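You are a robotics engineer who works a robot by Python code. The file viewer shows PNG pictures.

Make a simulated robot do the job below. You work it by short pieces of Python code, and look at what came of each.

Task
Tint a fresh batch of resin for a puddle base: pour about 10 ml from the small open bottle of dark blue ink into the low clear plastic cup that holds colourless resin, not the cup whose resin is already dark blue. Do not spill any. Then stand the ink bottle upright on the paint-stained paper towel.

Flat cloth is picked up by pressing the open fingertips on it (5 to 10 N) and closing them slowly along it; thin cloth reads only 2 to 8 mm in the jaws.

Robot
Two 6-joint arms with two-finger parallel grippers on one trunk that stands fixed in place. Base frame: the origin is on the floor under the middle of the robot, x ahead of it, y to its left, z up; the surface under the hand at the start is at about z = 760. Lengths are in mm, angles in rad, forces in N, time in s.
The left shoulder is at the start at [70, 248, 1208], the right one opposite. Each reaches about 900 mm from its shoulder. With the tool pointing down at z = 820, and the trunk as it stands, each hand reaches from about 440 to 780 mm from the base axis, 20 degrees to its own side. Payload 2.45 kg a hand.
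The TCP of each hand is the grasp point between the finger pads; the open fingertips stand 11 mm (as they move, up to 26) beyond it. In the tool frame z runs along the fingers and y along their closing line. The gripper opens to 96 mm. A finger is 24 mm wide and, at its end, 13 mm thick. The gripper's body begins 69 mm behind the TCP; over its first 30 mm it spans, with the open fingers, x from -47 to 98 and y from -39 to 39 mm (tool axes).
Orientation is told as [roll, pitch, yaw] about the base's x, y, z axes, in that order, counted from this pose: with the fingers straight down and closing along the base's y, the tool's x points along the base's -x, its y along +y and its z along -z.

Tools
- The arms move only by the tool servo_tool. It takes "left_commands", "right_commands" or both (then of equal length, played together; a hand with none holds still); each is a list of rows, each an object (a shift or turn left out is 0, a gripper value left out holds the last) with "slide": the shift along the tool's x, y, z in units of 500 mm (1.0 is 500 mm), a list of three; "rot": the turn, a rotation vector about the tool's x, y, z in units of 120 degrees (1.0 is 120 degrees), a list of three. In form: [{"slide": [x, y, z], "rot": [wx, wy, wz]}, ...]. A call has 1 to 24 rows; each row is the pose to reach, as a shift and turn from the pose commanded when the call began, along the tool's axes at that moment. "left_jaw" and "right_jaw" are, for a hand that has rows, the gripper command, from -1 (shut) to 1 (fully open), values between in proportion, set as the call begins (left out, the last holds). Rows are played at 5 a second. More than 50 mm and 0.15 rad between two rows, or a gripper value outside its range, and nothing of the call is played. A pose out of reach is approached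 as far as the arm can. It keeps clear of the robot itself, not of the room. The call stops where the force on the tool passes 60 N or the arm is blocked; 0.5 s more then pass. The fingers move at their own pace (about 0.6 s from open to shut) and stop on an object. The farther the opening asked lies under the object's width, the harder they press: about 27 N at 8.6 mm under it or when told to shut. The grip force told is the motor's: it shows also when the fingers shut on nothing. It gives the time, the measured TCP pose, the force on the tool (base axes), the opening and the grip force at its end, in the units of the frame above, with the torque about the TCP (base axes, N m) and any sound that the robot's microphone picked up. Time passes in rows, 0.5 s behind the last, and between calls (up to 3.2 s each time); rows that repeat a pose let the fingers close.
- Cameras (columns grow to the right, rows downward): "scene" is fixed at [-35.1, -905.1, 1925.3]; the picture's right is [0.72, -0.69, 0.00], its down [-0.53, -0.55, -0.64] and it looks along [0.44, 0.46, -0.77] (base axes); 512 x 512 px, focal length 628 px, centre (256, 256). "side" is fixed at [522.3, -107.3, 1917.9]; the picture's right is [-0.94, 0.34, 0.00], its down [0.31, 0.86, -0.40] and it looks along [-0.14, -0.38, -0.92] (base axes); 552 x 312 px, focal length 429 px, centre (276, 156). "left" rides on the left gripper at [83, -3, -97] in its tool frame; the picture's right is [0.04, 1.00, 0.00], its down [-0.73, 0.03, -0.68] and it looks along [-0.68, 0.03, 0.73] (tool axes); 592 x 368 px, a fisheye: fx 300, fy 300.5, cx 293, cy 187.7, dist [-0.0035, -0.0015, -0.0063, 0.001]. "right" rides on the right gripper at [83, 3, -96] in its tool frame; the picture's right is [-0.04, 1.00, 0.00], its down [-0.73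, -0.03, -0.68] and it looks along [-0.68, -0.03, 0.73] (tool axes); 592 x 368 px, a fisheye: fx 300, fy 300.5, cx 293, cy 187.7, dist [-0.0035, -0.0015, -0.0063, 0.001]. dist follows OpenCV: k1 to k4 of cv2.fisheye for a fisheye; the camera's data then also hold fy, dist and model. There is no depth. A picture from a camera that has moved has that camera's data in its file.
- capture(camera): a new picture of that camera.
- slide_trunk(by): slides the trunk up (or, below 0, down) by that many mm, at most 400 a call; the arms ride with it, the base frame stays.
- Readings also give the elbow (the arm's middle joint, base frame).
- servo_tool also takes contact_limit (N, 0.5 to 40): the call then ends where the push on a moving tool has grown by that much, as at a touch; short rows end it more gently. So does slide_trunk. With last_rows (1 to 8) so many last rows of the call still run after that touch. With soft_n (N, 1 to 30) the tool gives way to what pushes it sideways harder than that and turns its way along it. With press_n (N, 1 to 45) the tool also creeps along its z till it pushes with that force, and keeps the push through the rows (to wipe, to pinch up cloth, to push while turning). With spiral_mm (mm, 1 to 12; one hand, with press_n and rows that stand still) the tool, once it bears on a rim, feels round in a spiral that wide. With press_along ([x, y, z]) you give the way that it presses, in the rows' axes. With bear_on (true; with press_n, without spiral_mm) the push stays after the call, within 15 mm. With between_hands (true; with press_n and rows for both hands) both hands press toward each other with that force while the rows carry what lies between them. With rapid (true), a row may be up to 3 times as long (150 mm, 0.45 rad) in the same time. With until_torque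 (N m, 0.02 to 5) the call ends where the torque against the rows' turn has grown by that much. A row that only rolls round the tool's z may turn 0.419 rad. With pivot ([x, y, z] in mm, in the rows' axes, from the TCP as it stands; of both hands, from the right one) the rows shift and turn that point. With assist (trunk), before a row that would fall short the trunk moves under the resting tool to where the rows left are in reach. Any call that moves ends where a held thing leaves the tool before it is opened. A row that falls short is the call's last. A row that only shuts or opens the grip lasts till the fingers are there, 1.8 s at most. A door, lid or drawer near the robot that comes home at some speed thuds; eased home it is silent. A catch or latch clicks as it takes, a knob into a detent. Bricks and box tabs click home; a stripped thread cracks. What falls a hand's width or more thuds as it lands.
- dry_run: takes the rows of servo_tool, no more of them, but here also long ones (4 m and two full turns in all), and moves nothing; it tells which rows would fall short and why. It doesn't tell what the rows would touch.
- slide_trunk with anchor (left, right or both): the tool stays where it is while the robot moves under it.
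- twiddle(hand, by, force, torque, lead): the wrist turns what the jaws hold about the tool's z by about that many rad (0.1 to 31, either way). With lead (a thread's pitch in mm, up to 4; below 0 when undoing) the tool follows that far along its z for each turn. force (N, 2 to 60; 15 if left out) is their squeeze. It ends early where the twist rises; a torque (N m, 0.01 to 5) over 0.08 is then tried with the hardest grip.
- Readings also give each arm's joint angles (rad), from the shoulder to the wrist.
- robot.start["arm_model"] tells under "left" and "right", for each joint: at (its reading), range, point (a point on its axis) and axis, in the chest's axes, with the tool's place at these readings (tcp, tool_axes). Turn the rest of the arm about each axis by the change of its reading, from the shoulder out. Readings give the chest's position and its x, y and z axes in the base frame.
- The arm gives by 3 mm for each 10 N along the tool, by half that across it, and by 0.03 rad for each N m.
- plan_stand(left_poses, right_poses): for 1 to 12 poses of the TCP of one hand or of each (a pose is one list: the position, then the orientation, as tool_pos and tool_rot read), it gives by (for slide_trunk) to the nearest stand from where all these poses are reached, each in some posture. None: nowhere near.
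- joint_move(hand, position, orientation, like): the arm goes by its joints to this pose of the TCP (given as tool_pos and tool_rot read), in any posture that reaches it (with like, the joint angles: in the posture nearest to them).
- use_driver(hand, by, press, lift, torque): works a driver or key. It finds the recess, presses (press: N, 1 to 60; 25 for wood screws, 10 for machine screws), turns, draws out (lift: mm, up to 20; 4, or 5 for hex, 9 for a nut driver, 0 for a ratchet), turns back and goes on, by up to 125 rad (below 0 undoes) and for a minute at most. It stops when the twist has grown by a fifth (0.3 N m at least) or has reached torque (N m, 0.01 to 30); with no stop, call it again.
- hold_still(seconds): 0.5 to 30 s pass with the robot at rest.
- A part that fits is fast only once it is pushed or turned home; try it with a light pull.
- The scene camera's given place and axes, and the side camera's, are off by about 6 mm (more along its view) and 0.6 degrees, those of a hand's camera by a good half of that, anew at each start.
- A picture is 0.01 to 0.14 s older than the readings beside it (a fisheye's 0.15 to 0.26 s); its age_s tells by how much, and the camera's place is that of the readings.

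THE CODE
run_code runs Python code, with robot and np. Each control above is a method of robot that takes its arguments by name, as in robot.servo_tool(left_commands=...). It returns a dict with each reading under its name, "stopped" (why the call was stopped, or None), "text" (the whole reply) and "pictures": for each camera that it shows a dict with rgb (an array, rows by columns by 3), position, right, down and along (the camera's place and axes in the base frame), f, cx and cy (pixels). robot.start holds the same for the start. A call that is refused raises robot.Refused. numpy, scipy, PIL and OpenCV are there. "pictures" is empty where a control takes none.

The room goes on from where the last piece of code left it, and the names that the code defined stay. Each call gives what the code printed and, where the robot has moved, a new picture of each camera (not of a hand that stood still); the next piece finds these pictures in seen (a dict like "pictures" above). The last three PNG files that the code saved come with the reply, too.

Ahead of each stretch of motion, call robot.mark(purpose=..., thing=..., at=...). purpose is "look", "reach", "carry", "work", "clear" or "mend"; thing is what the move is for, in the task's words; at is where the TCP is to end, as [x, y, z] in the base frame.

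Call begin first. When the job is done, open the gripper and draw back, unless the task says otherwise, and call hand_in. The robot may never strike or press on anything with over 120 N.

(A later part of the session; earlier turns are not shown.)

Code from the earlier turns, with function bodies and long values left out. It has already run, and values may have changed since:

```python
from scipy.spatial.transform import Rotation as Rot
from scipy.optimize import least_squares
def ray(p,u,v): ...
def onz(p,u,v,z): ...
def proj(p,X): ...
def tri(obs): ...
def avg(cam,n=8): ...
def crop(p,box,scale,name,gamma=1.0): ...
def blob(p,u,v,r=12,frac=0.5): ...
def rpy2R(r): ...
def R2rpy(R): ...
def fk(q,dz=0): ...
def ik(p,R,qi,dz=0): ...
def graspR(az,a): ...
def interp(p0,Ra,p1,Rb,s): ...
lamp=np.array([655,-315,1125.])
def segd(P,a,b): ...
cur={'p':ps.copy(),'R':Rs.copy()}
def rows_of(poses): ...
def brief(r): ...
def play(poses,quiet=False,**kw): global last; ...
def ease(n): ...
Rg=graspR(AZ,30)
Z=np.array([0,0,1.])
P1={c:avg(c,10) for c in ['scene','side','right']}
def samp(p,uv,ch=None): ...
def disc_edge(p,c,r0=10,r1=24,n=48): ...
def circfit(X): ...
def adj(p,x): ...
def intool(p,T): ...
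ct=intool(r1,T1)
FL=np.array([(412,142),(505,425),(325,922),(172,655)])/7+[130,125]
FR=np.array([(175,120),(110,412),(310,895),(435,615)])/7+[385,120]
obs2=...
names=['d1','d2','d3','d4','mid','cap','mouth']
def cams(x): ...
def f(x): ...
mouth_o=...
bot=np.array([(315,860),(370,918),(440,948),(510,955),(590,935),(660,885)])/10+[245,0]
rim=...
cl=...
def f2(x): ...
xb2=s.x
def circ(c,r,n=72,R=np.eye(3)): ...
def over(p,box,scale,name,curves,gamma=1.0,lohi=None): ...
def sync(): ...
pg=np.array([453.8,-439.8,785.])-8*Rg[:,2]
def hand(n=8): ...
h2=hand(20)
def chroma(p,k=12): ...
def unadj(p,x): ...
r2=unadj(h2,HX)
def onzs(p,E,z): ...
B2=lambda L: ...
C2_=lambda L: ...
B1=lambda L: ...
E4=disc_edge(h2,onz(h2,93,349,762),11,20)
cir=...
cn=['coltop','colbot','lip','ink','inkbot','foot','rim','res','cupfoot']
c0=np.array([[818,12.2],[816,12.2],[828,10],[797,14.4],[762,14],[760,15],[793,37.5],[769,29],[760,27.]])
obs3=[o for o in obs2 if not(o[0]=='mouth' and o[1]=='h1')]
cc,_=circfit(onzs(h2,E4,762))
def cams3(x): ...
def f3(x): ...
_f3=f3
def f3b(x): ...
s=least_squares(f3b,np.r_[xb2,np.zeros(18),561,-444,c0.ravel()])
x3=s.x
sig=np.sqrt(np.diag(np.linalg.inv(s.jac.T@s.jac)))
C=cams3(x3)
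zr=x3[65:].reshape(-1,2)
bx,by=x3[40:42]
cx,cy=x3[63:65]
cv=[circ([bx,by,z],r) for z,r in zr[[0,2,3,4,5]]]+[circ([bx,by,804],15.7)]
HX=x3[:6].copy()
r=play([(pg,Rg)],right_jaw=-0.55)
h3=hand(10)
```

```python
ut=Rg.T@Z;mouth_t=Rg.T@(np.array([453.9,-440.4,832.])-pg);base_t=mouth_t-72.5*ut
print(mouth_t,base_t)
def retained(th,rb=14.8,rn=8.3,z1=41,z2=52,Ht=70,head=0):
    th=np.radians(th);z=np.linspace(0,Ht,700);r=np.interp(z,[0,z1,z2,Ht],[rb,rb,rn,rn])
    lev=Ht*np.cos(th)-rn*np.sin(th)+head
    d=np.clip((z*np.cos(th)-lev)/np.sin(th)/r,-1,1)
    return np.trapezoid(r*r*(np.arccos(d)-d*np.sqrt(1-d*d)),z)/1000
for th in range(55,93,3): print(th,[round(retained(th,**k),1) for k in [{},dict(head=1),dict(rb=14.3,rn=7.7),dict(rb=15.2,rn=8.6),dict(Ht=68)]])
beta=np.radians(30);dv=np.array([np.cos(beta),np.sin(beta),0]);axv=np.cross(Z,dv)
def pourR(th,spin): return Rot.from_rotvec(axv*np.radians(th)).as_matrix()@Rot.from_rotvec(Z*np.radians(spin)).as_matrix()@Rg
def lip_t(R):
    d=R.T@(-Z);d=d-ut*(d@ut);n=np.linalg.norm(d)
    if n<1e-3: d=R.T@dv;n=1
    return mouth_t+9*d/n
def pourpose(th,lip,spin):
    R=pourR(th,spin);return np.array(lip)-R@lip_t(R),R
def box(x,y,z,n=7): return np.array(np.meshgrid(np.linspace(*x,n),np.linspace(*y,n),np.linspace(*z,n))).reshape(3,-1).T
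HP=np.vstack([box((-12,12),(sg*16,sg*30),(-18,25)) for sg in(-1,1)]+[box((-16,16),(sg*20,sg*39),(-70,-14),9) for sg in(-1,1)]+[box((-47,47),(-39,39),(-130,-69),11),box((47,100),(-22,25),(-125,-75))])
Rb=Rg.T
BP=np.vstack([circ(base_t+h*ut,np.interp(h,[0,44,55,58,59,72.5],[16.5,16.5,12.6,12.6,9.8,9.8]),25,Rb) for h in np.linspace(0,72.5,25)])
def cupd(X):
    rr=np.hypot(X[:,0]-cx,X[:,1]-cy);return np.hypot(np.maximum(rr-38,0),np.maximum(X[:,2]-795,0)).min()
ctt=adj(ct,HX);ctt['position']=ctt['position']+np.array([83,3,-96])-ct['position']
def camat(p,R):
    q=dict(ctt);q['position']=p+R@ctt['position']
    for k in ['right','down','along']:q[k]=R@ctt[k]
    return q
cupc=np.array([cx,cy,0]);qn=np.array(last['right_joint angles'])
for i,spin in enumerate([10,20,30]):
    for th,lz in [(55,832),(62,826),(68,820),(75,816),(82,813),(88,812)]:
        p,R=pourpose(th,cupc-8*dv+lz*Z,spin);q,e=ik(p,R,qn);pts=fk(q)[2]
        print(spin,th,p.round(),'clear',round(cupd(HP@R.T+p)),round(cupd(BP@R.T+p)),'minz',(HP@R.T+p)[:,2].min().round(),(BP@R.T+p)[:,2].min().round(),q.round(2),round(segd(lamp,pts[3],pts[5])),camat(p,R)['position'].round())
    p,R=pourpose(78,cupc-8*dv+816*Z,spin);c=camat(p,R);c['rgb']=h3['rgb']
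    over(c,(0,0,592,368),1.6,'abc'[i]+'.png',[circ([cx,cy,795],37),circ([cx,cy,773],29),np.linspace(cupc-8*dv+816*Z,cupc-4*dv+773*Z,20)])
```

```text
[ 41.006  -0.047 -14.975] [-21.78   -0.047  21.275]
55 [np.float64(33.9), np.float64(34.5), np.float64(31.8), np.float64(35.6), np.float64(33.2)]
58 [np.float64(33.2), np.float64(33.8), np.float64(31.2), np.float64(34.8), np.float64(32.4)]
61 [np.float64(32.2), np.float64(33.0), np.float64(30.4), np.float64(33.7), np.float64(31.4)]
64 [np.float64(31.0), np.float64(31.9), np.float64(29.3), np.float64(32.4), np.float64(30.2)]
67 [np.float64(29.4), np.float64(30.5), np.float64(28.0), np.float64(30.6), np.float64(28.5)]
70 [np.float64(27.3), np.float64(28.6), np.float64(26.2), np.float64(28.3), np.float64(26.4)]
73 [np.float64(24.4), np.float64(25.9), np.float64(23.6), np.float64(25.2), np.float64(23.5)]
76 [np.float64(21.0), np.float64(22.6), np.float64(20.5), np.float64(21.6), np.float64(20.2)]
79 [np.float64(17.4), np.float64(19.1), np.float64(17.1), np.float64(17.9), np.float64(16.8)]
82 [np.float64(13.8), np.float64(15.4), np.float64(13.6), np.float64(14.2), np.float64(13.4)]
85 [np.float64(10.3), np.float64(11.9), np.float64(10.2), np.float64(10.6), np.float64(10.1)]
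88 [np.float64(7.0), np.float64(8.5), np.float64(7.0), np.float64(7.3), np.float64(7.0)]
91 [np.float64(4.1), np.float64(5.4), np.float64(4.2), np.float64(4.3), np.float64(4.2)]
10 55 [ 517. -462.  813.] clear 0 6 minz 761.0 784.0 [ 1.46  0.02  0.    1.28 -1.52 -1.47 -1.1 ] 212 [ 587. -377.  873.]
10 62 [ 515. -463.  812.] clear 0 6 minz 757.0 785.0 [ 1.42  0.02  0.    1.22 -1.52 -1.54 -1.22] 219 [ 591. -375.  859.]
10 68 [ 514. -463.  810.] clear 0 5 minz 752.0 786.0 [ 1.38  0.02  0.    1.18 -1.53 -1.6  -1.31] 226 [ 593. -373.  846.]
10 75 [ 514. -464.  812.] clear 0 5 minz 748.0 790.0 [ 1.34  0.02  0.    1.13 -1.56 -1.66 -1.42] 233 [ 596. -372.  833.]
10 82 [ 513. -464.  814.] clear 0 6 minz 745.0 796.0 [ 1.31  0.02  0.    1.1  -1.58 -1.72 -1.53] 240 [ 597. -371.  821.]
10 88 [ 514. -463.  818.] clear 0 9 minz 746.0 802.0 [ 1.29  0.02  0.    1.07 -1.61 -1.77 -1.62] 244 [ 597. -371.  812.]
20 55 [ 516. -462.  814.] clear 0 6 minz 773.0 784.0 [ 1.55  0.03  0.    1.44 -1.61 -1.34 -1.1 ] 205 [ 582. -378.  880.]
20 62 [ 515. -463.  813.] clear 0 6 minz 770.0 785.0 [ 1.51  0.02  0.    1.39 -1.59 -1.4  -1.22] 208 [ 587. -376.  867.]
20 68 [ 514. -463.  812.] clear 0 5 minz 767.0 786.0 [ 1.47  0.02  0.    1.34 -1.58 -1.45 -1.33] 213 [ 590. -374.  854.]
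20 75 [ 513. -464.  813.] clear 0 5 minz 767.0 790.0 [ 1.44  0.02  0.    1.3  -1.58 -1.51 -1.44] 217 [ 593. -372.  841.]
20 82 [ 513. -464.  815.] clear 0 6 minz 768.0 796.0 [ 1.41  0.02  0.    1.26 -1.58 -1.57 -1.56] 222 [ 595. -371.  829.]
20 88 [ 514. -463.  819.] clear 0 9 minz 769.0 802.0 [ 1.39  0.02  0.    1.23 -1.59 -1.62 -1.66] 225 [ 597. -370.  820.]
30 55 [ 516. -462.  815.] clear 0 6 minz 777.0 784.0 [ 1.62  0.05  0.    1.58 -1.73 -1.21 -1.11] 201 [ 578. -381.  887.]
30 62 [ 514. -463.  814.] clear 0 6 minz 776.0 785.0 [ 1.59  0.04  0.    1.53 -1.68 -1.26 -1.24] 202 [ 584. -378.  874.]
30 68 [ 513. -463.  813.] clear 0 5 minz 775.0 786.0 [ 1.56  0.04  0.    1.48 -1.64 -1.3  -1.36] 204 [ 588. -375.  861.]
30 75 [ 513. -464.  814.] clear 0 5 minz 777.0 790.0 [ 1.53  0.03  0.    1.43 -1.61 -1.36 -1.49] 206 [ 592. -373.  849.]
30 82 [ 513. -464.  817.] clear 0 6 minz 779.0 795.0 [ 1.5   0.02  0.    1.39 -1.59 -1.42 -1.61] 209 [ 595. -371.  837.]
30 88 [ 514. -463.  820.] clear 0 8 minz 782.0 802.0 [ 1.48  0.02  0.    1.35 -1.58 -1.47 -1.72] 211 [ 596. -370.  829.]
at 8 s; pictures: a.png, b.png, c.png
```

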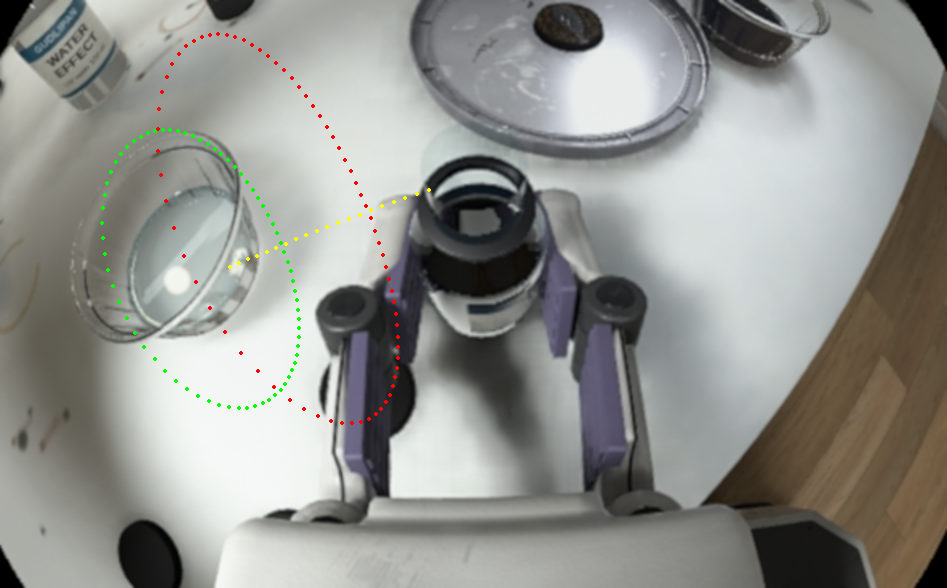

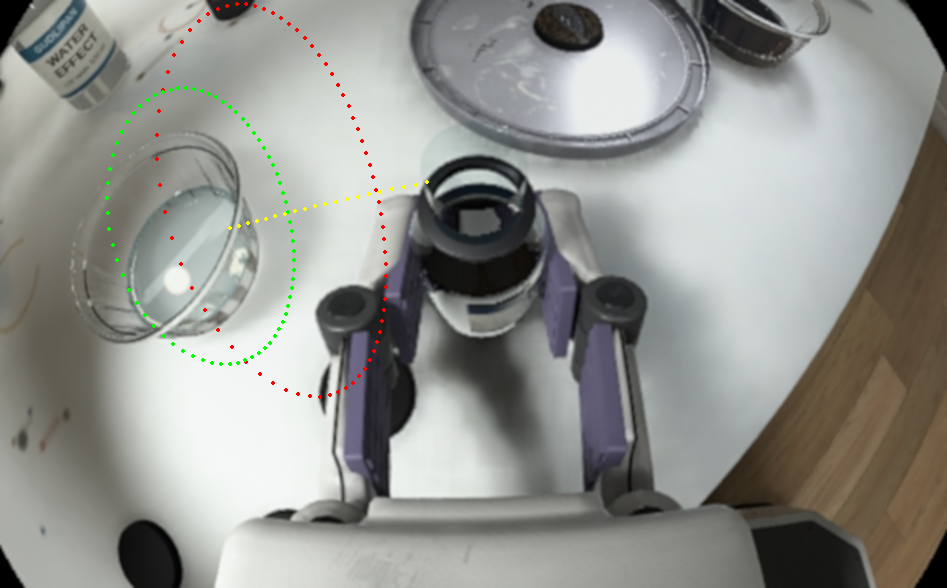

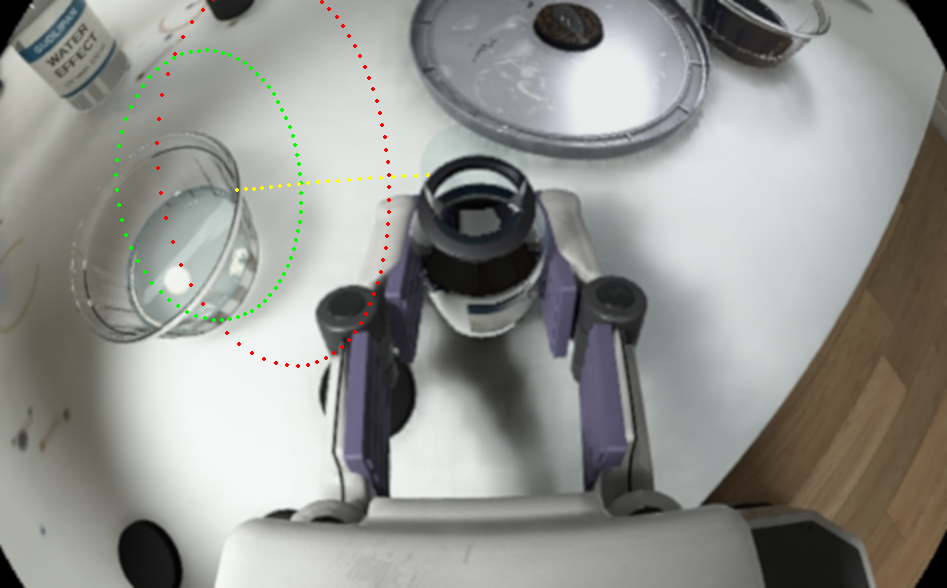

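```python
beta=np.radians(25);dv=np.array([np.cos(beta),np.sin(beta),0]);axv=np.cross(Z,dv)
for i,spin in enumerate([35,45,55,70,90]):
    out=[]
    for th in [50,60,68,74,80,86]:
        for lz in range(805,860):
            p,R=pourpose(th,cupc-8*dv+lz*Z,spin)
            if min(cupd(HP@R.T+p),cupd(BP@R.T+p))>=7: break
        q,e=ik(p,R,qn);pts=fk(q)[2]
        out.append((th,lz,int((HP@R.T+p)[:,2].min()),round(segd(lamp,pts[3],pts[5]))))
    print(spin,out,q.round(2),pts[5].round())
    if i<3:
        p,R=pourpose(80,cupc-8*dv+out[4][1]*Z,spin);c=camat(p,R);c['rgb']=h3['rgb']
        over(c,(0,0,592,368),1.3,'abc'[i]+'.png',[circ([cx,cy,795],37),circ([cx,cy,773],29),np.linspace(cupc-8*dv+out[4][1]*Z,cupc-4*dv+773*Z,20)])
```

```text
35 [(50, 859, 799, 195), (60, 848, 795, 191), (68, 841, 795, 190), (74, 835, 795, 190), (80, 832, 798, 190), (86, 830, 801, 191)] [ 1.61  0.03  0.    1.45 -1.47 -1.32 -1.81] [ 529. -261.  891.]
45 [(50, 859, 800, 199), (60, 850, 798, 191), (68, 844, 799, 185), (74, 836, 797, 183), (80, 829, 794, 181), (86, 825, 795, 181)] [ 1.68  0.05  0.    1.5  -1.44 -1.18 -1.93] [ 532. -272.  917.]
55 [(50, 857, 799, 207), (60, 849, 798, 192), (68, 844, 800, 182), (74, 838, 799, 176), (80, 826, 791, 173), (86, 818, 787, 170)] [ 1.73  0.09  0.    1.53 -1.4  -1.05 -2.07] [ 537. -287.  938.]
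70 [(50, 854, 799, 221), (60, 847, 799, 198), (68, 842, 801, 180), (74, 830, 792, 170), (80, 816, 782, 162), (86, 812, 783, 155)] [ 1.8   0.17  0.    1.53 -1.27 -0.89 -2.37] [ 549. -318.  968.]
90 [(50, 847, 797, 239), (60, 841, 800, 208), (68, 828, 792, 186), (74, 819, 787, 171), (80, 815, 787, 155), (86, 812, 788, 142)] [ 1.85  0.28  0.    1.46 -0.93 -0.8  -2.93] [ 571. -370. 1000.]
at 8 s; pictures: a.png, b.png, c.png
```

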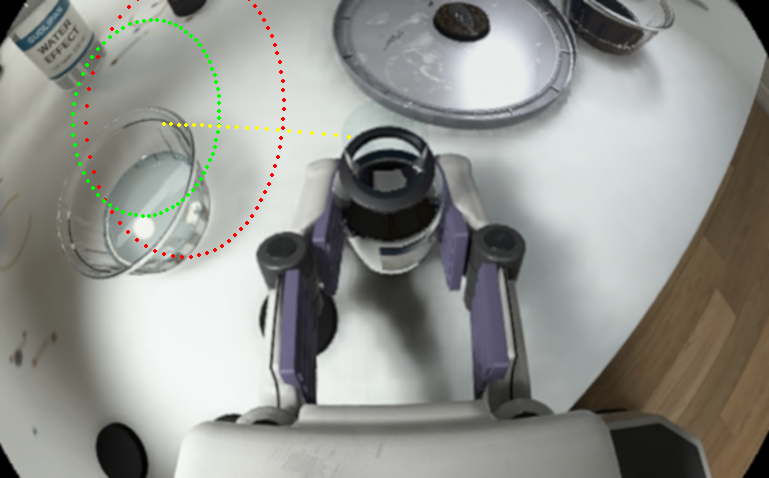

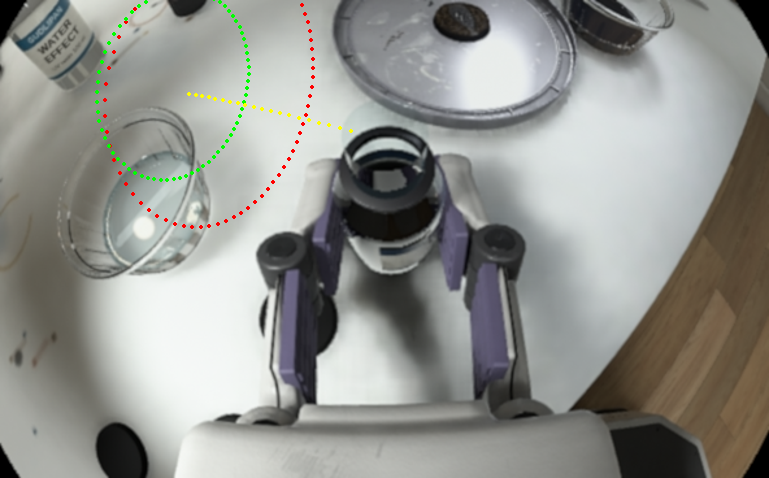

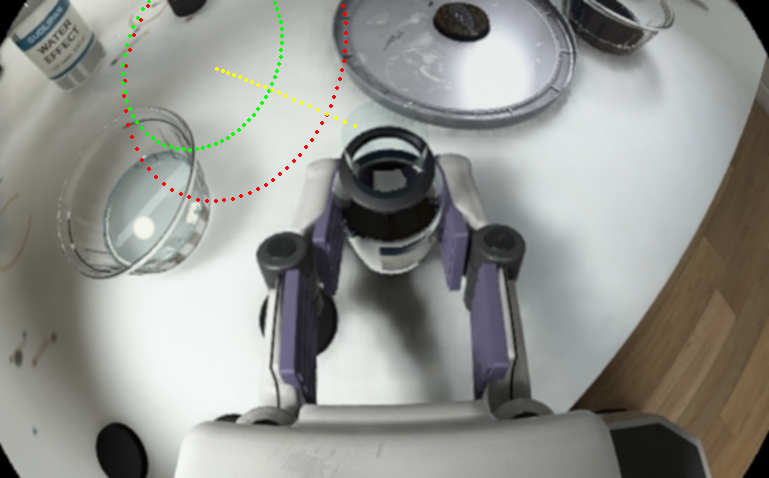

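```python
SP=52
def lipz(th): return np.interp(th,[60,66,74,80,86,95],[848,842,833,826,821,817])
def PP(th): return pourpose(th,cupc-10*dv+lipz(th)*Z,SP)
def ss(s,a,b):
    t=np.clip((s-a)/(b-a),0,1);return t*t*(3-2*t)
def tilt(R): return np.degrees(np.arccos(np.clip((R@ut)[2],-1,1)))
p1,R1=PP(66)
path=[]
for s in np.linspace(0,1,25)[1:]:
    p=pg.copy();p[:2]+=(p1-pg)[:2]*ss(s,.12,.9);p[2]+=(p1[2]-pg[2])*ss(s,0,.42)
    path.append((p,interp(pg,Rg,p1,R1,ss(s,.14,1))[1]))
q=qn
for p,R in path+[PP(t) for t in [70,74,77,80,83,86,90]]:
    q,e=ik(p,R,q);pts=fk(q)[2]
    print(p.round(),round(tilt(R)),'clear',round(cupd(HP@R.T+p)),round(cupd(BP@R.T+p)),'minz',(HP@R.T+p)[:,2].min().round(),(BP@R.T+p)[:,2].min().round(),q.round(2),round(segd(lamp,pts[3],pts[5])))
print(robot.dry_run(right_commands=rows_of(path))['text'])
a=adj(P1['scene'],x3[6:12]);b=adj(P1['side'],x3[12:18])
L=tri([(a,302,166),(b,175,254)]);print(L)
over(a,(250,110,350,200),8,'a.png',[circ(L[0],52)],0.7);over(b,(130,210,230,300),8,'b.png',[circ(L[0],52)],0.7)
```

```text
[ 453. -433.  790.] 0 clear 37 53 minz 767.0 761.0 [ 1.65  0.02  0.    1.78 -1.75 -1.07  0.15] 218
[ 453. -433.  794.] 0 clear 38 53 minz 771.0 764.0 [ 1.66  0.02  0.    1.79 -1.75 -1.07  0.15] 218
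[ 453. -433.  799.] 0 clear 39 53 minz 776.0 770.0 [ 1.67  0.02  0.    1.8  -1.75 -1.07  0.15] 219
[ 454. -433.  805.] 0 clear 39 53 minz 782.0 776.0 [ 1.69  0.02  0.    1.82 -1.75 -1.07  0.14] 219
[ 455. -434.  812.] 1 clear 37 52 minz 789.0 783.0 [ 1.71  0.02  0.    1.83 -1.75 -1.07  0.11] 219
[ 457. -435.  819.] 3 clear 36 50 minz 795.0 789.0 [ 1.73  0.03  0.    1.85 -1.76 -1.06  0.07] 218
[ 460. -436.  826.] 6 clear 34 49 minz 800.0 795.0 [ 1.75  0.03  0.    1.86 -1.76 -1.06  0.01] 217
[ 464. -438.  831.] 9 clear 33 47 minz 804.0 799.0 [ 1.77  0.04  0.    1.86 -1.77 -1.05 -0.07] 216
[ 467. -440.  835.] 12 clear 31 46 minz 806.0 802.0 [ 1.78  0.05  0.    1.86 -1.77 -1.05 -0.16] 215
[ 471. -442.  836.] 17 clear 29 44 minz 805.0 803.0 [ 1.79  0.06  0.    1.86 -1.78 -1.04 -0.26] 213
[ 476. -444.  836.] 21 clear 26 41 minz 803.0 802.0 [ 1.79  0.07  0.    1.85 -1.79 -1.03 -0.36] 210
[ 480. -447.  836.] 26 clear 23 38 minz 801.0 802.0 [ 1.8   0.08  0.    1.84 -1.79 -1.02 -0.48] 208
[ 485. -449.  836.] 31 clear 20 36 minz 800.0 802.0 [ 1.8   0.09  0.    1.83 -1.79 -1.01 -0.6 ] 205
[ 489. -451.  836.] 35 clear 17 33 minz 798.0 801.0 [ 1.81  0.1   0.    1.82 -1.79 -0.99 -0.72] 203
[ 493. -453.  836.] 40 clear 14 31 minz 797.0 802.0 [ 1.81  0.11  0.    1.8  -1.79 -0.98 -0.85] 200
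[ 497. -455.  836.] 45 clear 12 29 minz 796.0 802.0 [ 1.81  0.12  0.    1.79 -1.78 -0.97 -0.97] 197
[ 501. -457.  836.] 49 clear 10 27 minz 796.0 802.0 [ 1.82  0.13  0.    1.78 -1.78 -0.96 -1.08] 195
[ 504. -459.  836.] 53 clear 8 26 minz 796.0 803.0 [ 1.82  0.13  0.    1.77 -1.77 -0.95 -1.19] 192
[ 507. -460.  836.] 57 clear 7 25 minz 796.0 804.0 [ 1.82  0.14  0.    1.76 -1.76 -0.94 -1.29] 190
[ 508. -461.  836.] 60 clear 6 25 minz 796.0 804.0 [ 1.82  0.14  0.    1.75 -1.75 -0.93 -1.38] 189
[ 509. -461.  836.] 62 clear 5 24 minz 796.0 805.0 [ 1.83  0.15  0.    1.74 -1.74 -0.93 -1.45] 187
[ 510. -461.  836.] 64 clear 5 24 minz 796.0 805.0 [ 1.83  0.15  0.    1.74 -1.73 -0.92 -1.5 ] 187
[ 510. -461.  836.] 66 clear 5 24 minz 796.0 806.0 [ 1.83  0.15  0.    1.74 -1.73 -0.92 -1.53] 187
[ 510. -461.  836.] 66 clear 5 24 minz 796.0 806.0 [ 1.83  0.15  0.    1.74 -1.73 -0.92 -1.54] 186
[ 509. -462.  835.] 70 clear 5 23 minz 796.0 806.0 [ 1.81  0.13  0.    1.7  -1.65 -0.94 -1.65] 183
[ 509. -462.  834.] 74 clear 7 21 minz 795.0 806.0 [ 1.79  0.12  0.    1.66 -1.59 -0.97 -1.75] 180
[ 509. -462.  833.] 77 clear 8 20 minz 793.0 806.0 [ 1.77  0.11  0.    1.63 -1.54 -1.   -1.82] 178
[ 510. -461.  831.] 80 clear 8 18 minz 792.0 806.0 [ 1.75  0.1   0.    1.6  -1.5  -1.02 -1.89] 176
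[ 510. -461.  831.] 83 clear 9 17 minz 791.0 807.0 [ 1.74  0.09  0.    1.57 -1.46 -1.05 -1.95] 175
[ 510. -461.  831.] 86 clear 9 17 minz 791.0 808.0 [ 1.72  0.08  0.    1.53 -1.42 -1.09 -2.02] 174
[ 511. -461.  832.] 90 clear 9 17 minz 792.0 812.0 [ 1.7   0.07  0.    1.49 -1.38 -1.13 -2.1 ] 173
every row is in reach
(array([ 647.4, -313.6, 1111.2]), [0.1, 0.1])
at 8 s; pictures: scene, side, a.png, b.png
```

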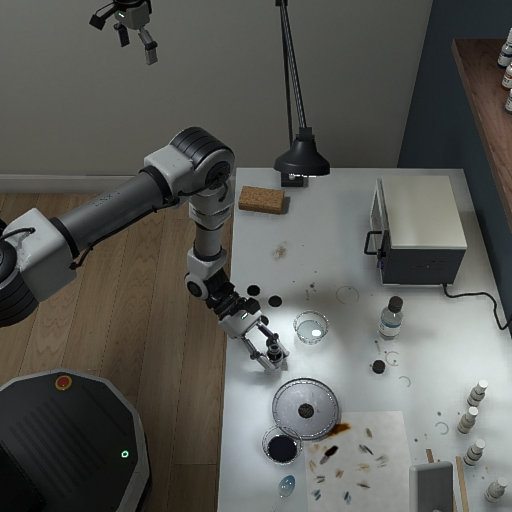

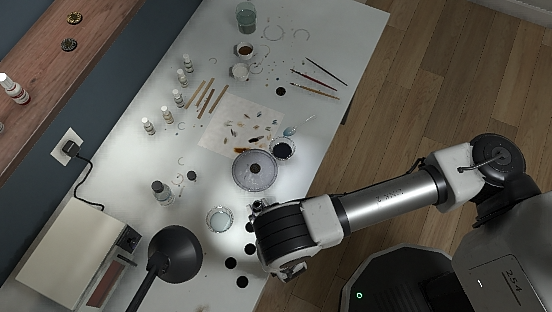

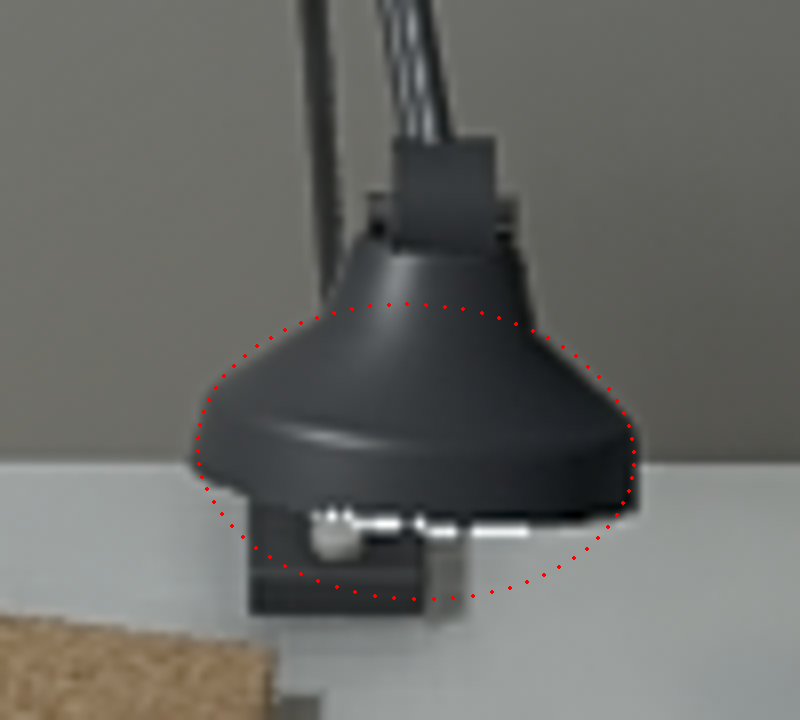

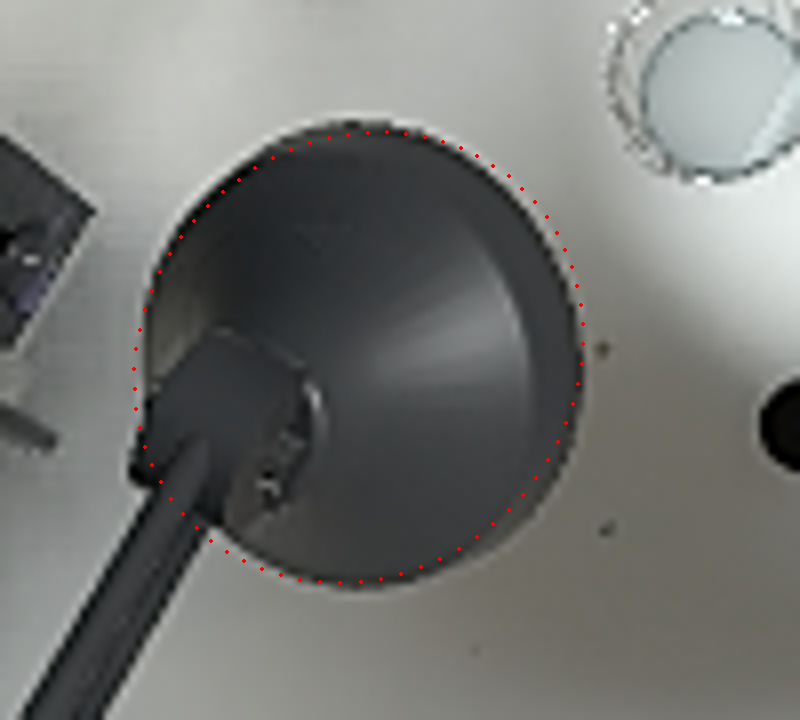

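```python
def lipz(th): return np.interp(th,[60,66,74,80,86,95],[851,845,834,827,822,817])
p1,R1=PP(66)
path=[]
for s in np.linspace(0,1,25)[1:]:
    p=pg.copy();p[:2]+=(p1-pg)[:2]*ss(s,.12,.9);p[2]+=(p1[2]-pg[2])*ss(s,0,.42)
    path.append((p,interp(pg,Rg,p1,R1,ss(s,.14,1))[1]))
robot.mark(purpose='carry',thing='ink bottle, to the clear cup of colourless resin',at=p1.tolist())
r=play(path);print(p1,R2rpy(R1),tilt(rpy2R(r['right_tool_rot'])))
h4=hand(16)
over(h4,(0,0,400,260),3,'a.png',[circ([cx,cy,795],37.3),circ([cx,cy,771.4],28.6),circ(p1+R1@mouth_t,9.7,40,R1@Rg.T)],0.8)
```

```text
{'stopped': None, 'time_s': 14.2, 'right_tool_pos': [509.7, -460.4, 840.5], 'right_tool_rot': [0.892, 0.118, 3.136], 'right_wrist_force': [-0.6, 0.0, -0.4], 'right_wrist_torque': [-0.02, -0.02, 0.03], 'right_opening': 32.8, 'right_finger_force': 26.4, 'right_joint angles': [1.848, 0.148, 0.0, 1.772, -1.747, -0.923, -1.517], 'chest position': [6.5, 0.3, 1207.0]}
[ 509.57  -461.486  839.416] [0.894 0.11  3.137] 65.56256874665819
at 15 s; pictures: scene, right, side, a.png
```

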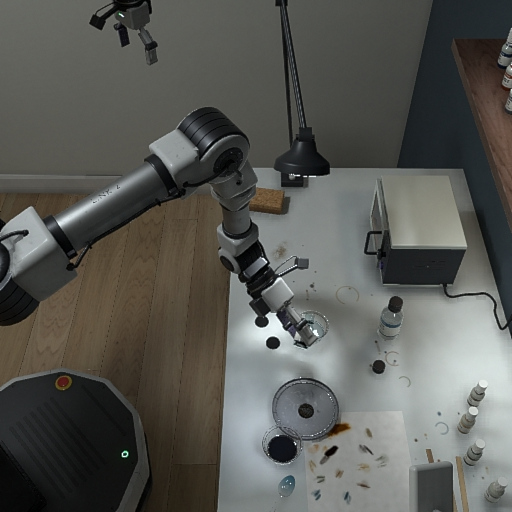

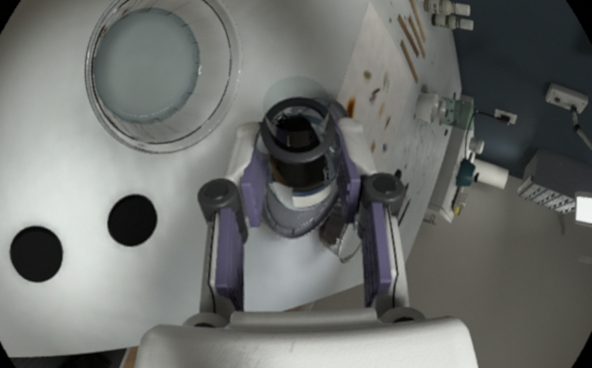

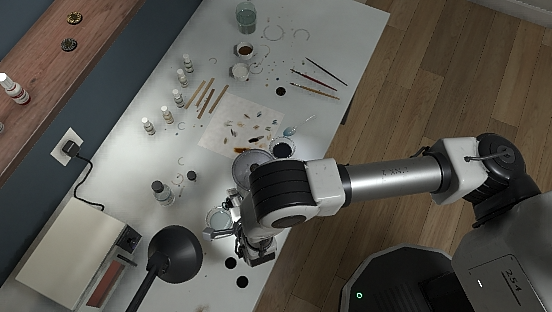

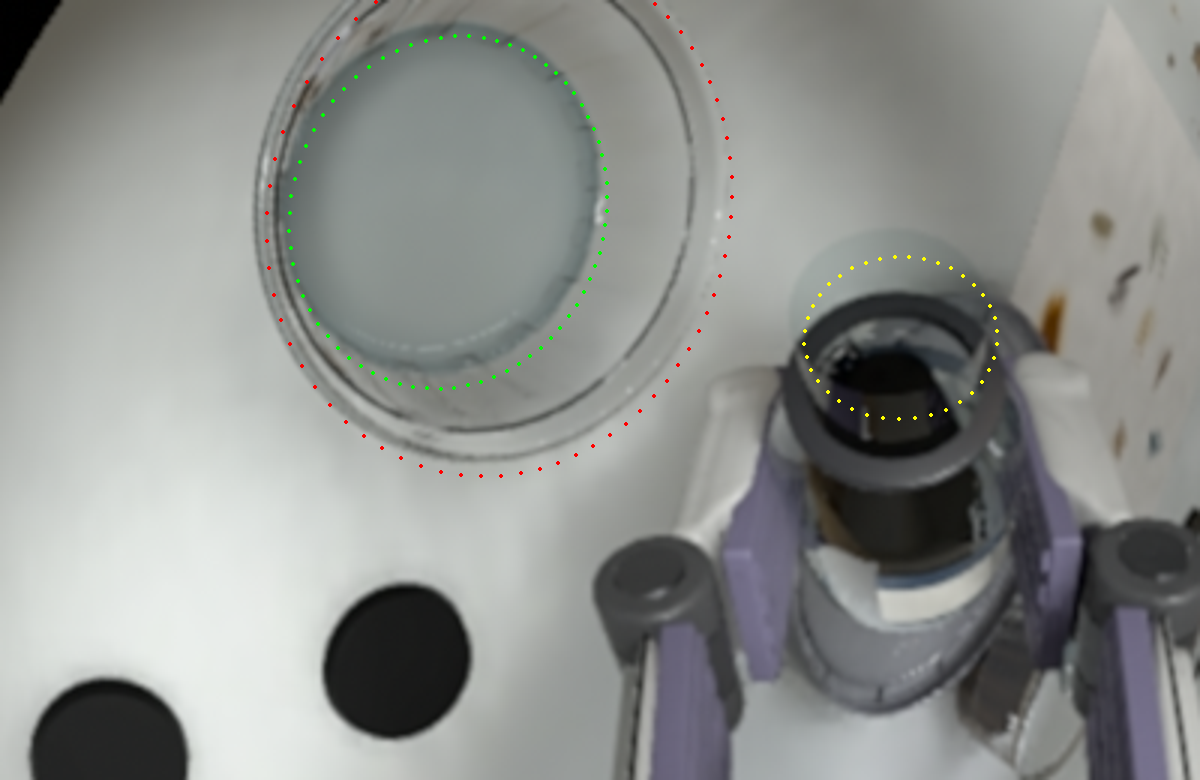

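```python
from scipy.ndimage import gaussian_filter1d
def radial(p,c,r0,r1,angs,mode,ch=None):
    out=[]
    for a in angs:
        rr=np.linspace(r0,r1,161);uv=proj(p,np.array(c)+np.c_[rr*np.cos(a),rr*np.sin(a),0*rr])
        if uv.min()<1.5: continue
        g=gaussian_filter1d(samp(p,uv,ch),0.15/(rr[1]-rr[0]),mode='nearest')
        if mode=='min':
            d=g-gaussian_filter1d(g,1.0/(rr[1]-rr[0]),mode='nearest');i=d.argmin()
            if d[i]>-4: continue
        elif mode=='up':
            d=np.gradient(gaussian_filter1d(g,0.25/(rr[1]-rr[0]),mode='nearest'));i=d.argmax()
        if 8<i<152: out.append(uv[i])
    return np.array(out)
A=np.linspace(0,2*np.pi,120,endpoint=False)
ring0=np.array([(693,190),(680,100),(640,25),(670,300),(620,370),(540,415),(470,430),(380,412),(320,355),(285,280),(277,210)])/3
cc,_=circfit(onzs(h4,ring0,792));print(cc,_)
Er=radial(h4,[cc[0],cc[1],792],cc[2]-1.5,cc[2]+1.5,A,'min');print(circfit(onzs(h4,Er,792)),len(Er))
l0=np.array([(600,170),(575,90),(520,40),(450,23),(380,45),(595,250),(550,325),(480,365),(420,372),(360,355)])/3
cc2,_=circfit(onzs(h4,l0,771));print(cc2,_)
El=radial(h4,[cc2[0],cc2[1],771],cc2[2]-2,cc2[2]+2,A,'up',[1,-.5,-.5]);print(circfit(onzs(h4,El,771)),len(El))
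El2=radial(h4,[cc2[0],cc2[1],771],cc2[2]-2,cc2[2]+2,A,'up',[1,0,0]);print(circfit(onzs(h4,El2,771)),len(El2))
for uv in [(132,220),(36,254)]:
    E=disc_edge(h4,onz(h4,*uv,761),11,20);print(circfit(onzs(h4,E,761.1)))
over(h4,(70,0,260,165),6,'a.png',[onzs(h4,Er,792),onzs(h4,El,771),onzs(h4,El2,771)],0.8)
over(h4,(245,65,355,215),7,'b.png',[],0.5)
```

```text
[ 564.755 -443.23    33.454] 0.22857365627252335
(array([ 564.78 , -443.173,   33.328]), np.float64(0.04883203262499336)) 91
[ 564.205 -444.196   28.346] 0.1682049507957455
(array([ 564.474, -443.773,   28.618]), np.float64(0.0853958848974834)) 120
(array([ 564.412, -443.799,   28.503]), np.float64(0.14042348375116376)) 115
(array([ 490.945, -403.776,   16.07 ]), np.float64(0.2415314583417345))
(array([ 511.822, -347.798,   15.952]), np.float64(0.23401272261940687))
at 15 s; pictures: a.png, b.png
```

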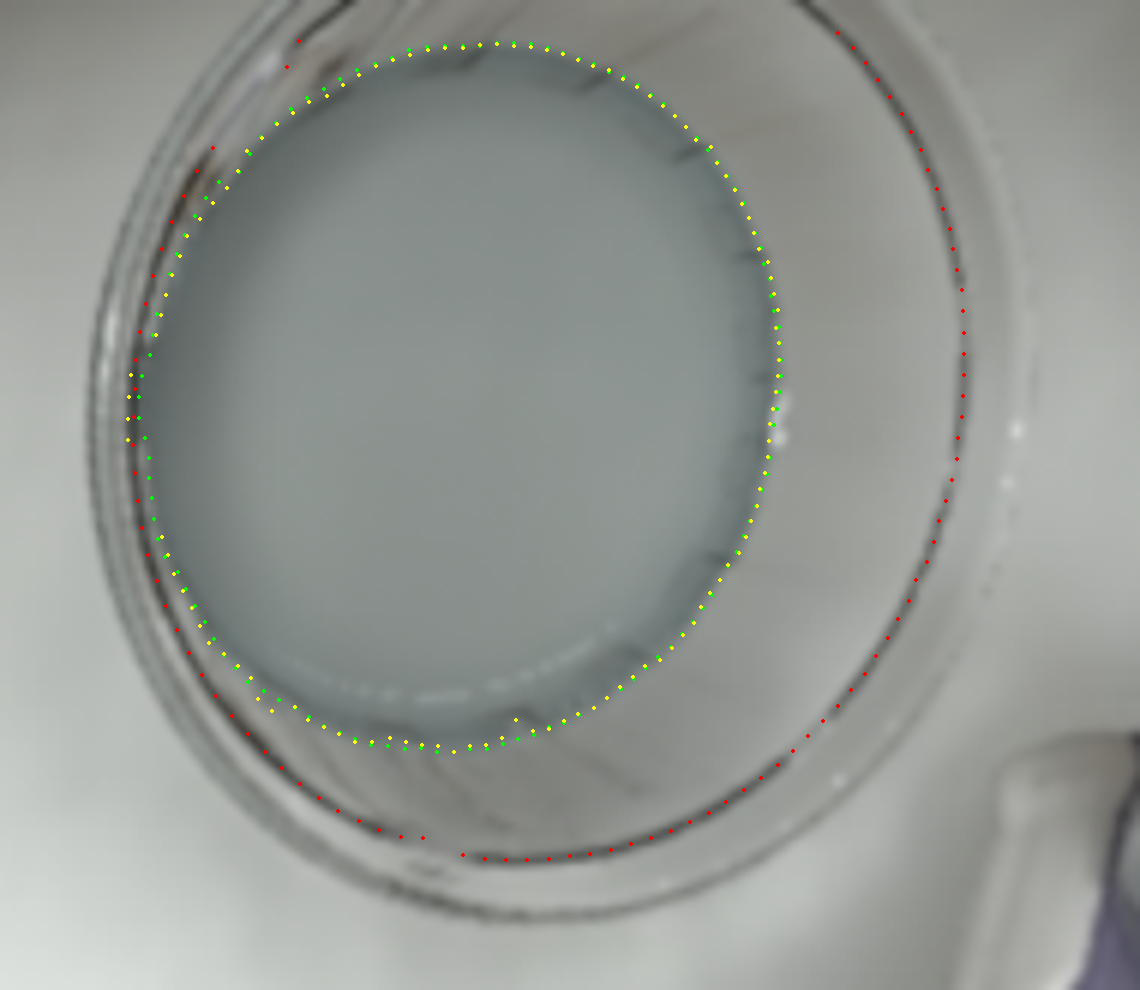

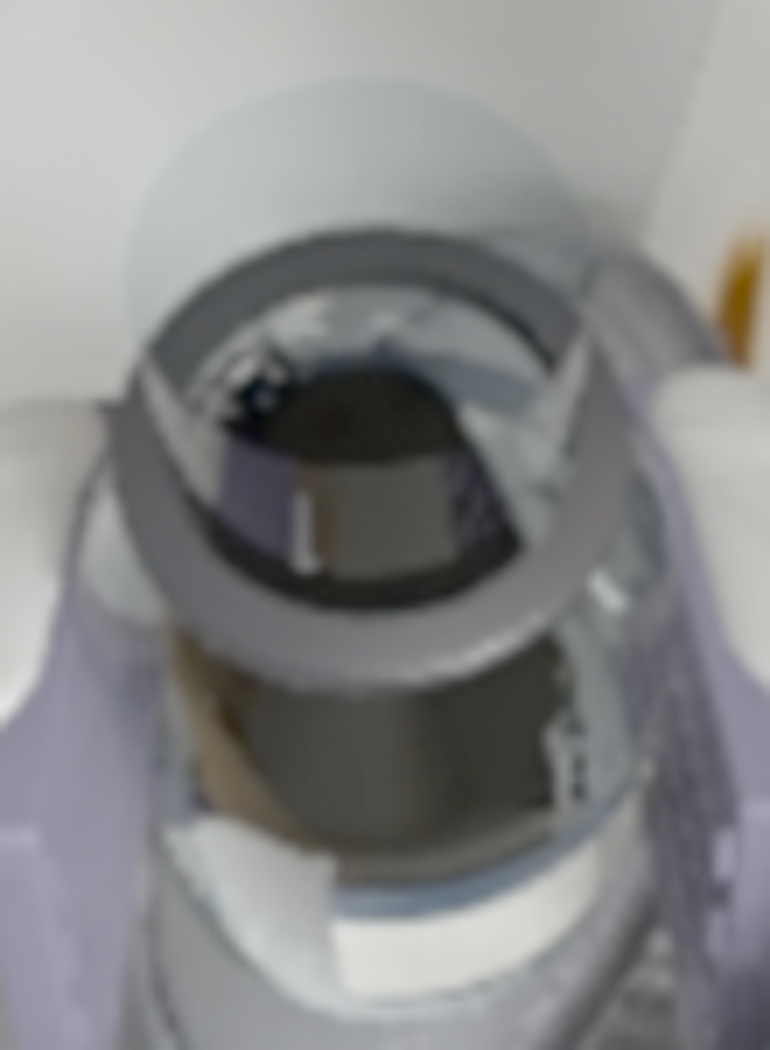

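```python
cupc=np.array([563.,-443.8,0])
robot.mark(purpose='work',thing='pour about 10 ml of ink into the clear cup',at=PP(82)[0].tolist())
d0=cur['p']-PP(66)[0]
r=play([(PP(66+12*s)[0]+d0*(1-s),PP(66+12*s)[1]) for s in ease(14)]);print(tilt(rpy2R(r['right_tool_rot'])))
f0=r['pictures']['right'];crop(f0,(60,0,380,220),3,'a.png',0.7)
```

```text
{'stopped': None, 'time_s': 17.8, 'right_tool_pos': [511.7, -459.1, 833.5], 'right_tool_rot': [0.983, -0.078, -3.141], 'right_wrist_force': [0.5, 0.7, 0.0], 'right_wrist_torque': [0.01, 0.01, -0.01], 'right_opening': 32.8, 'right_finger_force': 26.6, 'right_joint angles': [1.778, 0.101, 0.0, 1.642, -1.534, -1.004, -1.82], 'chest position': [6.6, 0.4, 1207.0]}
77.93977335144929
Traceback (most recent call last):
  File "code20", line 6, in <module>
    f0=r['pictures']['right'];crop(f0,(60,0,380,220),3,'a.png',0.7)
       ~~~~~~~~~~~~~^^^^^^^^^
KeyError: 'right'
at 18 s; pictures: scene, right, side
```

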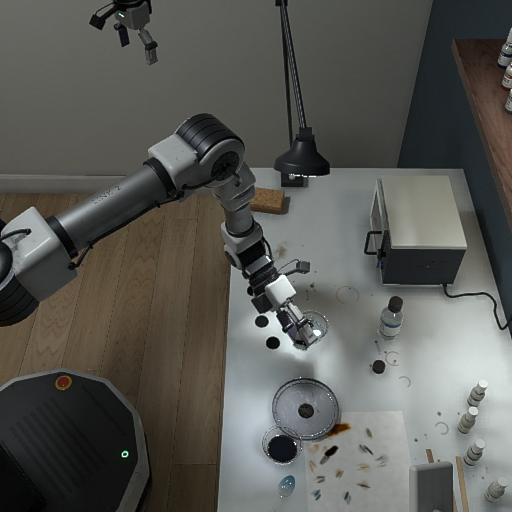

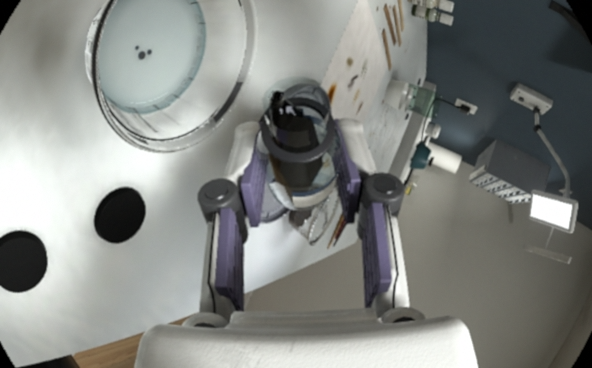

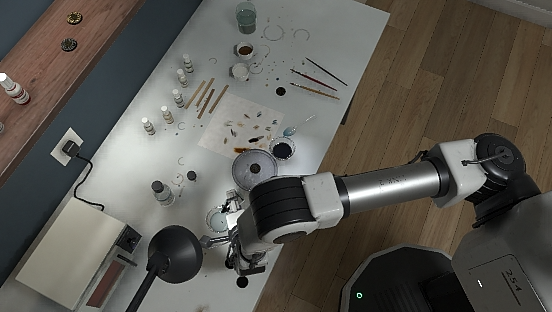

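```python
crop(seen['right'],(60,0,380,220),3,'a.png',0.7)
h5=hand(10)
crop(h5,(60,0,380,220),3,'b.png',0.7)
def register(h,ringz=792.):
    # discs + ring fix the camera's small pose error against the reference view
    Ed=[]
    for c in DREF:
        cc=np.array([c[0],c[1],761.1])
        for it in range(2):
            E=disc_edge(h,cc,9,23);E=E[(E.min(1)>2)];f_,_=circfit(onzs(h,E,761.1));cc[:2]=f_[:2]
        Ed.append(E)
    sh=circfit(onzs(h,Ed[0],761.1))[0][:2]-DREF[0][:2]
    cc=np.r_[RREF[:2]+sh,RREF[2]]
    for w in [2.2,1.0]:
        Er=radial(h,[cc[0],cc[1],ringz],cc[2]-w,cc[2]+w,A,'min');cc,_=circfit(onzs(h,Er,ringz))
    def f(x):
        q=adj(h,x);res=[(np.linalg.norm(onzs(q,Er,ringz)[:,:2]-RREF[:2],axis=1)-RREF[2])/0.15]
        for E,c in zip(Ed,DREF): res.append((np.linalg.norm(onzs(q,E,761.1)[:,:2]-c[:2],axis=1)-c[2])/0.5)
        return np.r_[np.concatenate(res),x[:3]/1.5,x[3:]/0.008]
    s=least_squares(f,np.zeros(6),loss='soft_l1');return adj(h,s.x),s.x,Er
RREF=circfit(onzs(h4,Er,792))[0]
DREF=[circfit(onzs(h4,disc_edge(h4,onz(h4,*uv,761),9,23),761.1))[0] for uv in [(132,220),(36,254)]]
def level(h,z0,ch,name='c.png'):
    q,x,Er=register(h);z,r=z0,28.5+(z0-771.5)*.22
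    for w in [3,1.5]:
        El=radial(q,[RREF[0],RREF[1],z],r-w,r+w,A,'up',ch)
        s=least_squares(lambda v:np.linalg.norm(onzs(q,El,v[0])[:,:2]-RREF[:2],axis=1)-v[1],[z,r],loss='cauchy',f_scale=.2);z,r=s.x
    X=onzs(q,El,z);far=(X[:,:2]-RREF[:2])@(RREF[:2]-q['position'][:2])/np.linalg.norm(RREF[:2]-q['position'][:2])>5
    zf=least_squares(lambda v:np.linalg.norm(onzs(q,El[far],v[0])[:,:2]-RREF[:2],axis=1)-(28.5+(v[0]-771.7)*.22),[z],loss='cauchy',f_scale=.2).x[0]
    over(q,(60,0,270,170),5,name,[circ([RREF[0],RREF[1],792],RREF[2]),X,circ([RREF[0],RREF[1],zf],28.5+(zf-771.7)*.22)],0.8)
    print('reg',x,'free z,r',round(z,2),round(r,2),'res',round(np.median(abs(s.fun)),2),'far-edge z',round(zf,2));return zf
z4=level(h4,771.5,[1,-.5,-.5]);z5=level(h5,771.5,[1,-.5,-.5])
```

```text
reg [-0.04   0.132  0.032  0.001  0.     0.001] free z,r 772.52 28.31 res 0.1 far-edge z 772.01
reg [-1.126 -0.629  3.432 -0.003 -0.017 -0.003] free z,r 772.15 28.41 res 0.43 far-edge z 771.55
at 18 s; pictures: a.png, b.png, c.png
```

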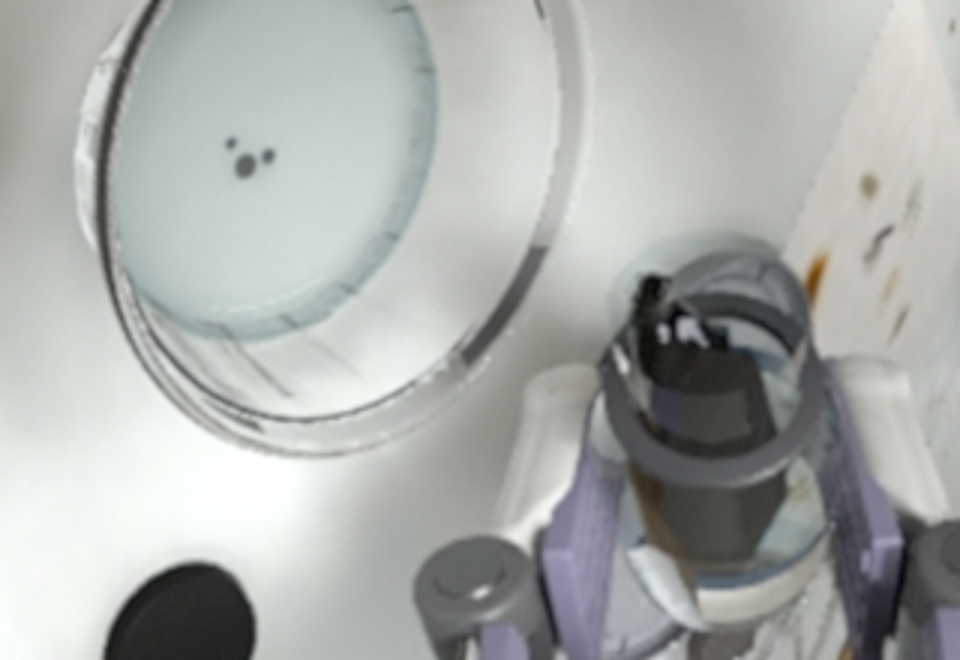

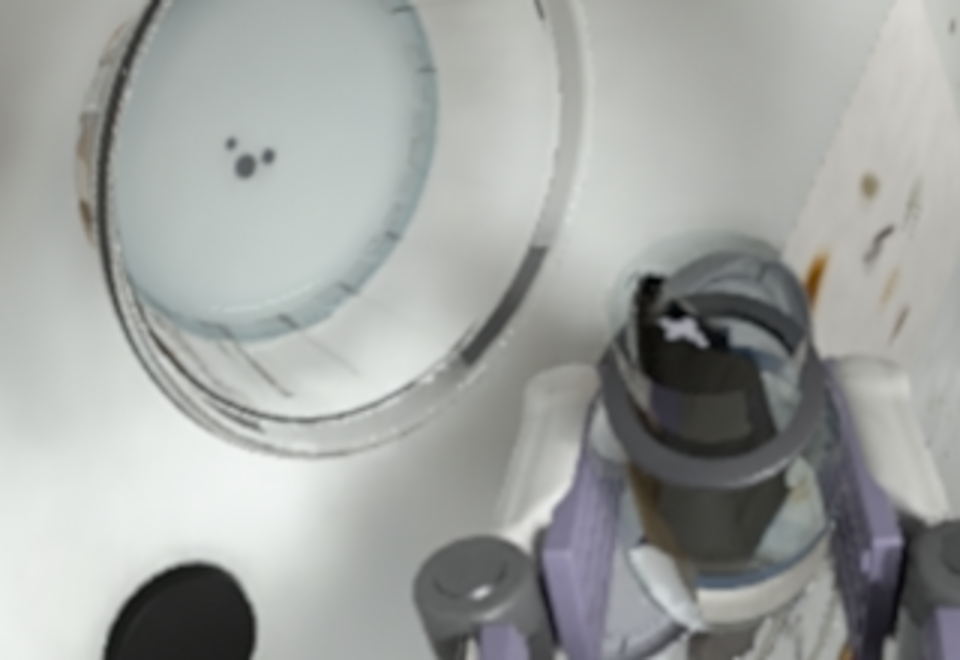

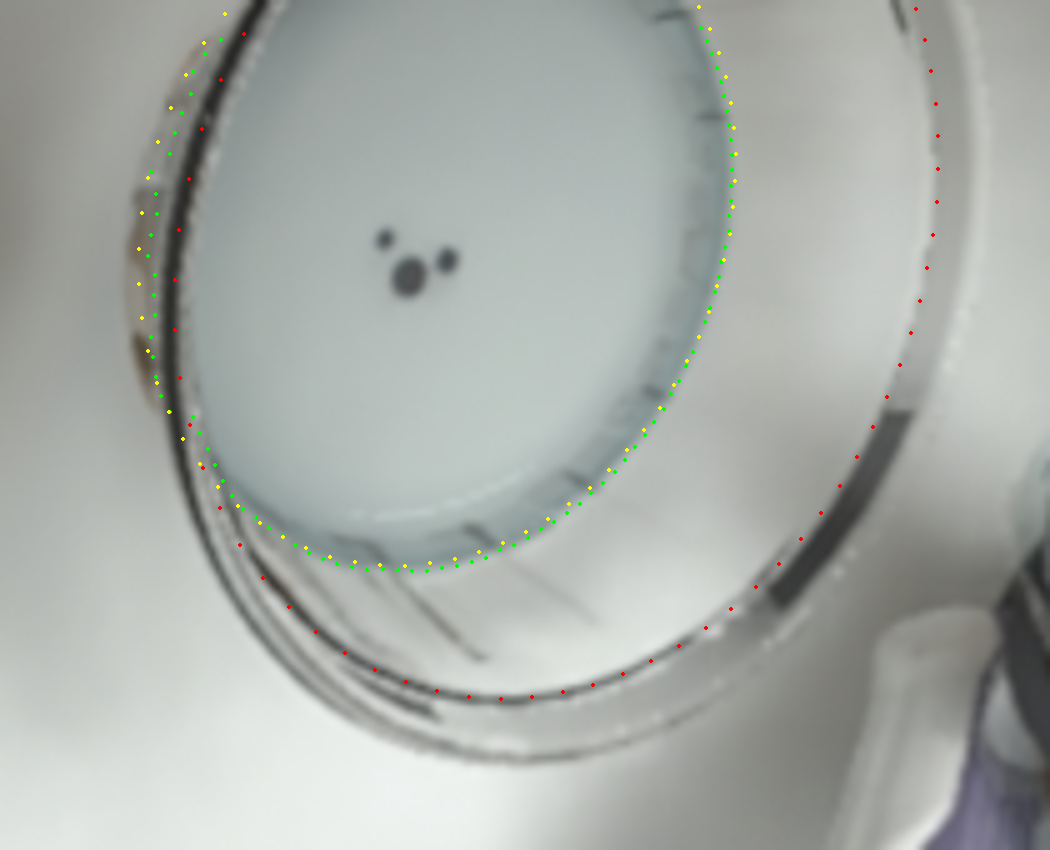

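```python
print('drops',onz(h5,142,55,772),'lip',cupc-10*dv)
robot.mark(purpose='work',thing='pour about 10 ml of ink into the clear cup',at=PP(84)[0].tolist())
r=play([PP(78+6*s) for s in ease(12)]);print(tilt(rpy2R(r['right_tool_rot'])))
f0=robot.capture(camera='right')['pictures']['right'];crop(f0,(60,0,380,220),3,'a.png',0.7)
```

```text
drops [ 563.558 -438.597  772.   ] lip [ 553.937 -448.026    0.   ]
{'stopped': None, 'time_s': 21.1, 'right_tool_pos': [510.5, -459.4, 832.1], 'right_tool_rot': [1.026, -0.171, 3.134], 'right_wrist_force': [0.0, 0.0, -0.4], 'right_wrist_torque': [-0.02, 0.02, -0.01], 'right_opening': 32.8, 'right_finger_force': 26.3, 'right_joint angles': [1.745, 0.086, 0.0, 1.58, -1.454, -1.059, -1.955], 'chest position': [6.7, 0.4, 1207.0]}
83.80151858074713
at 22 s; pictures: scene, right, side, a.png
```

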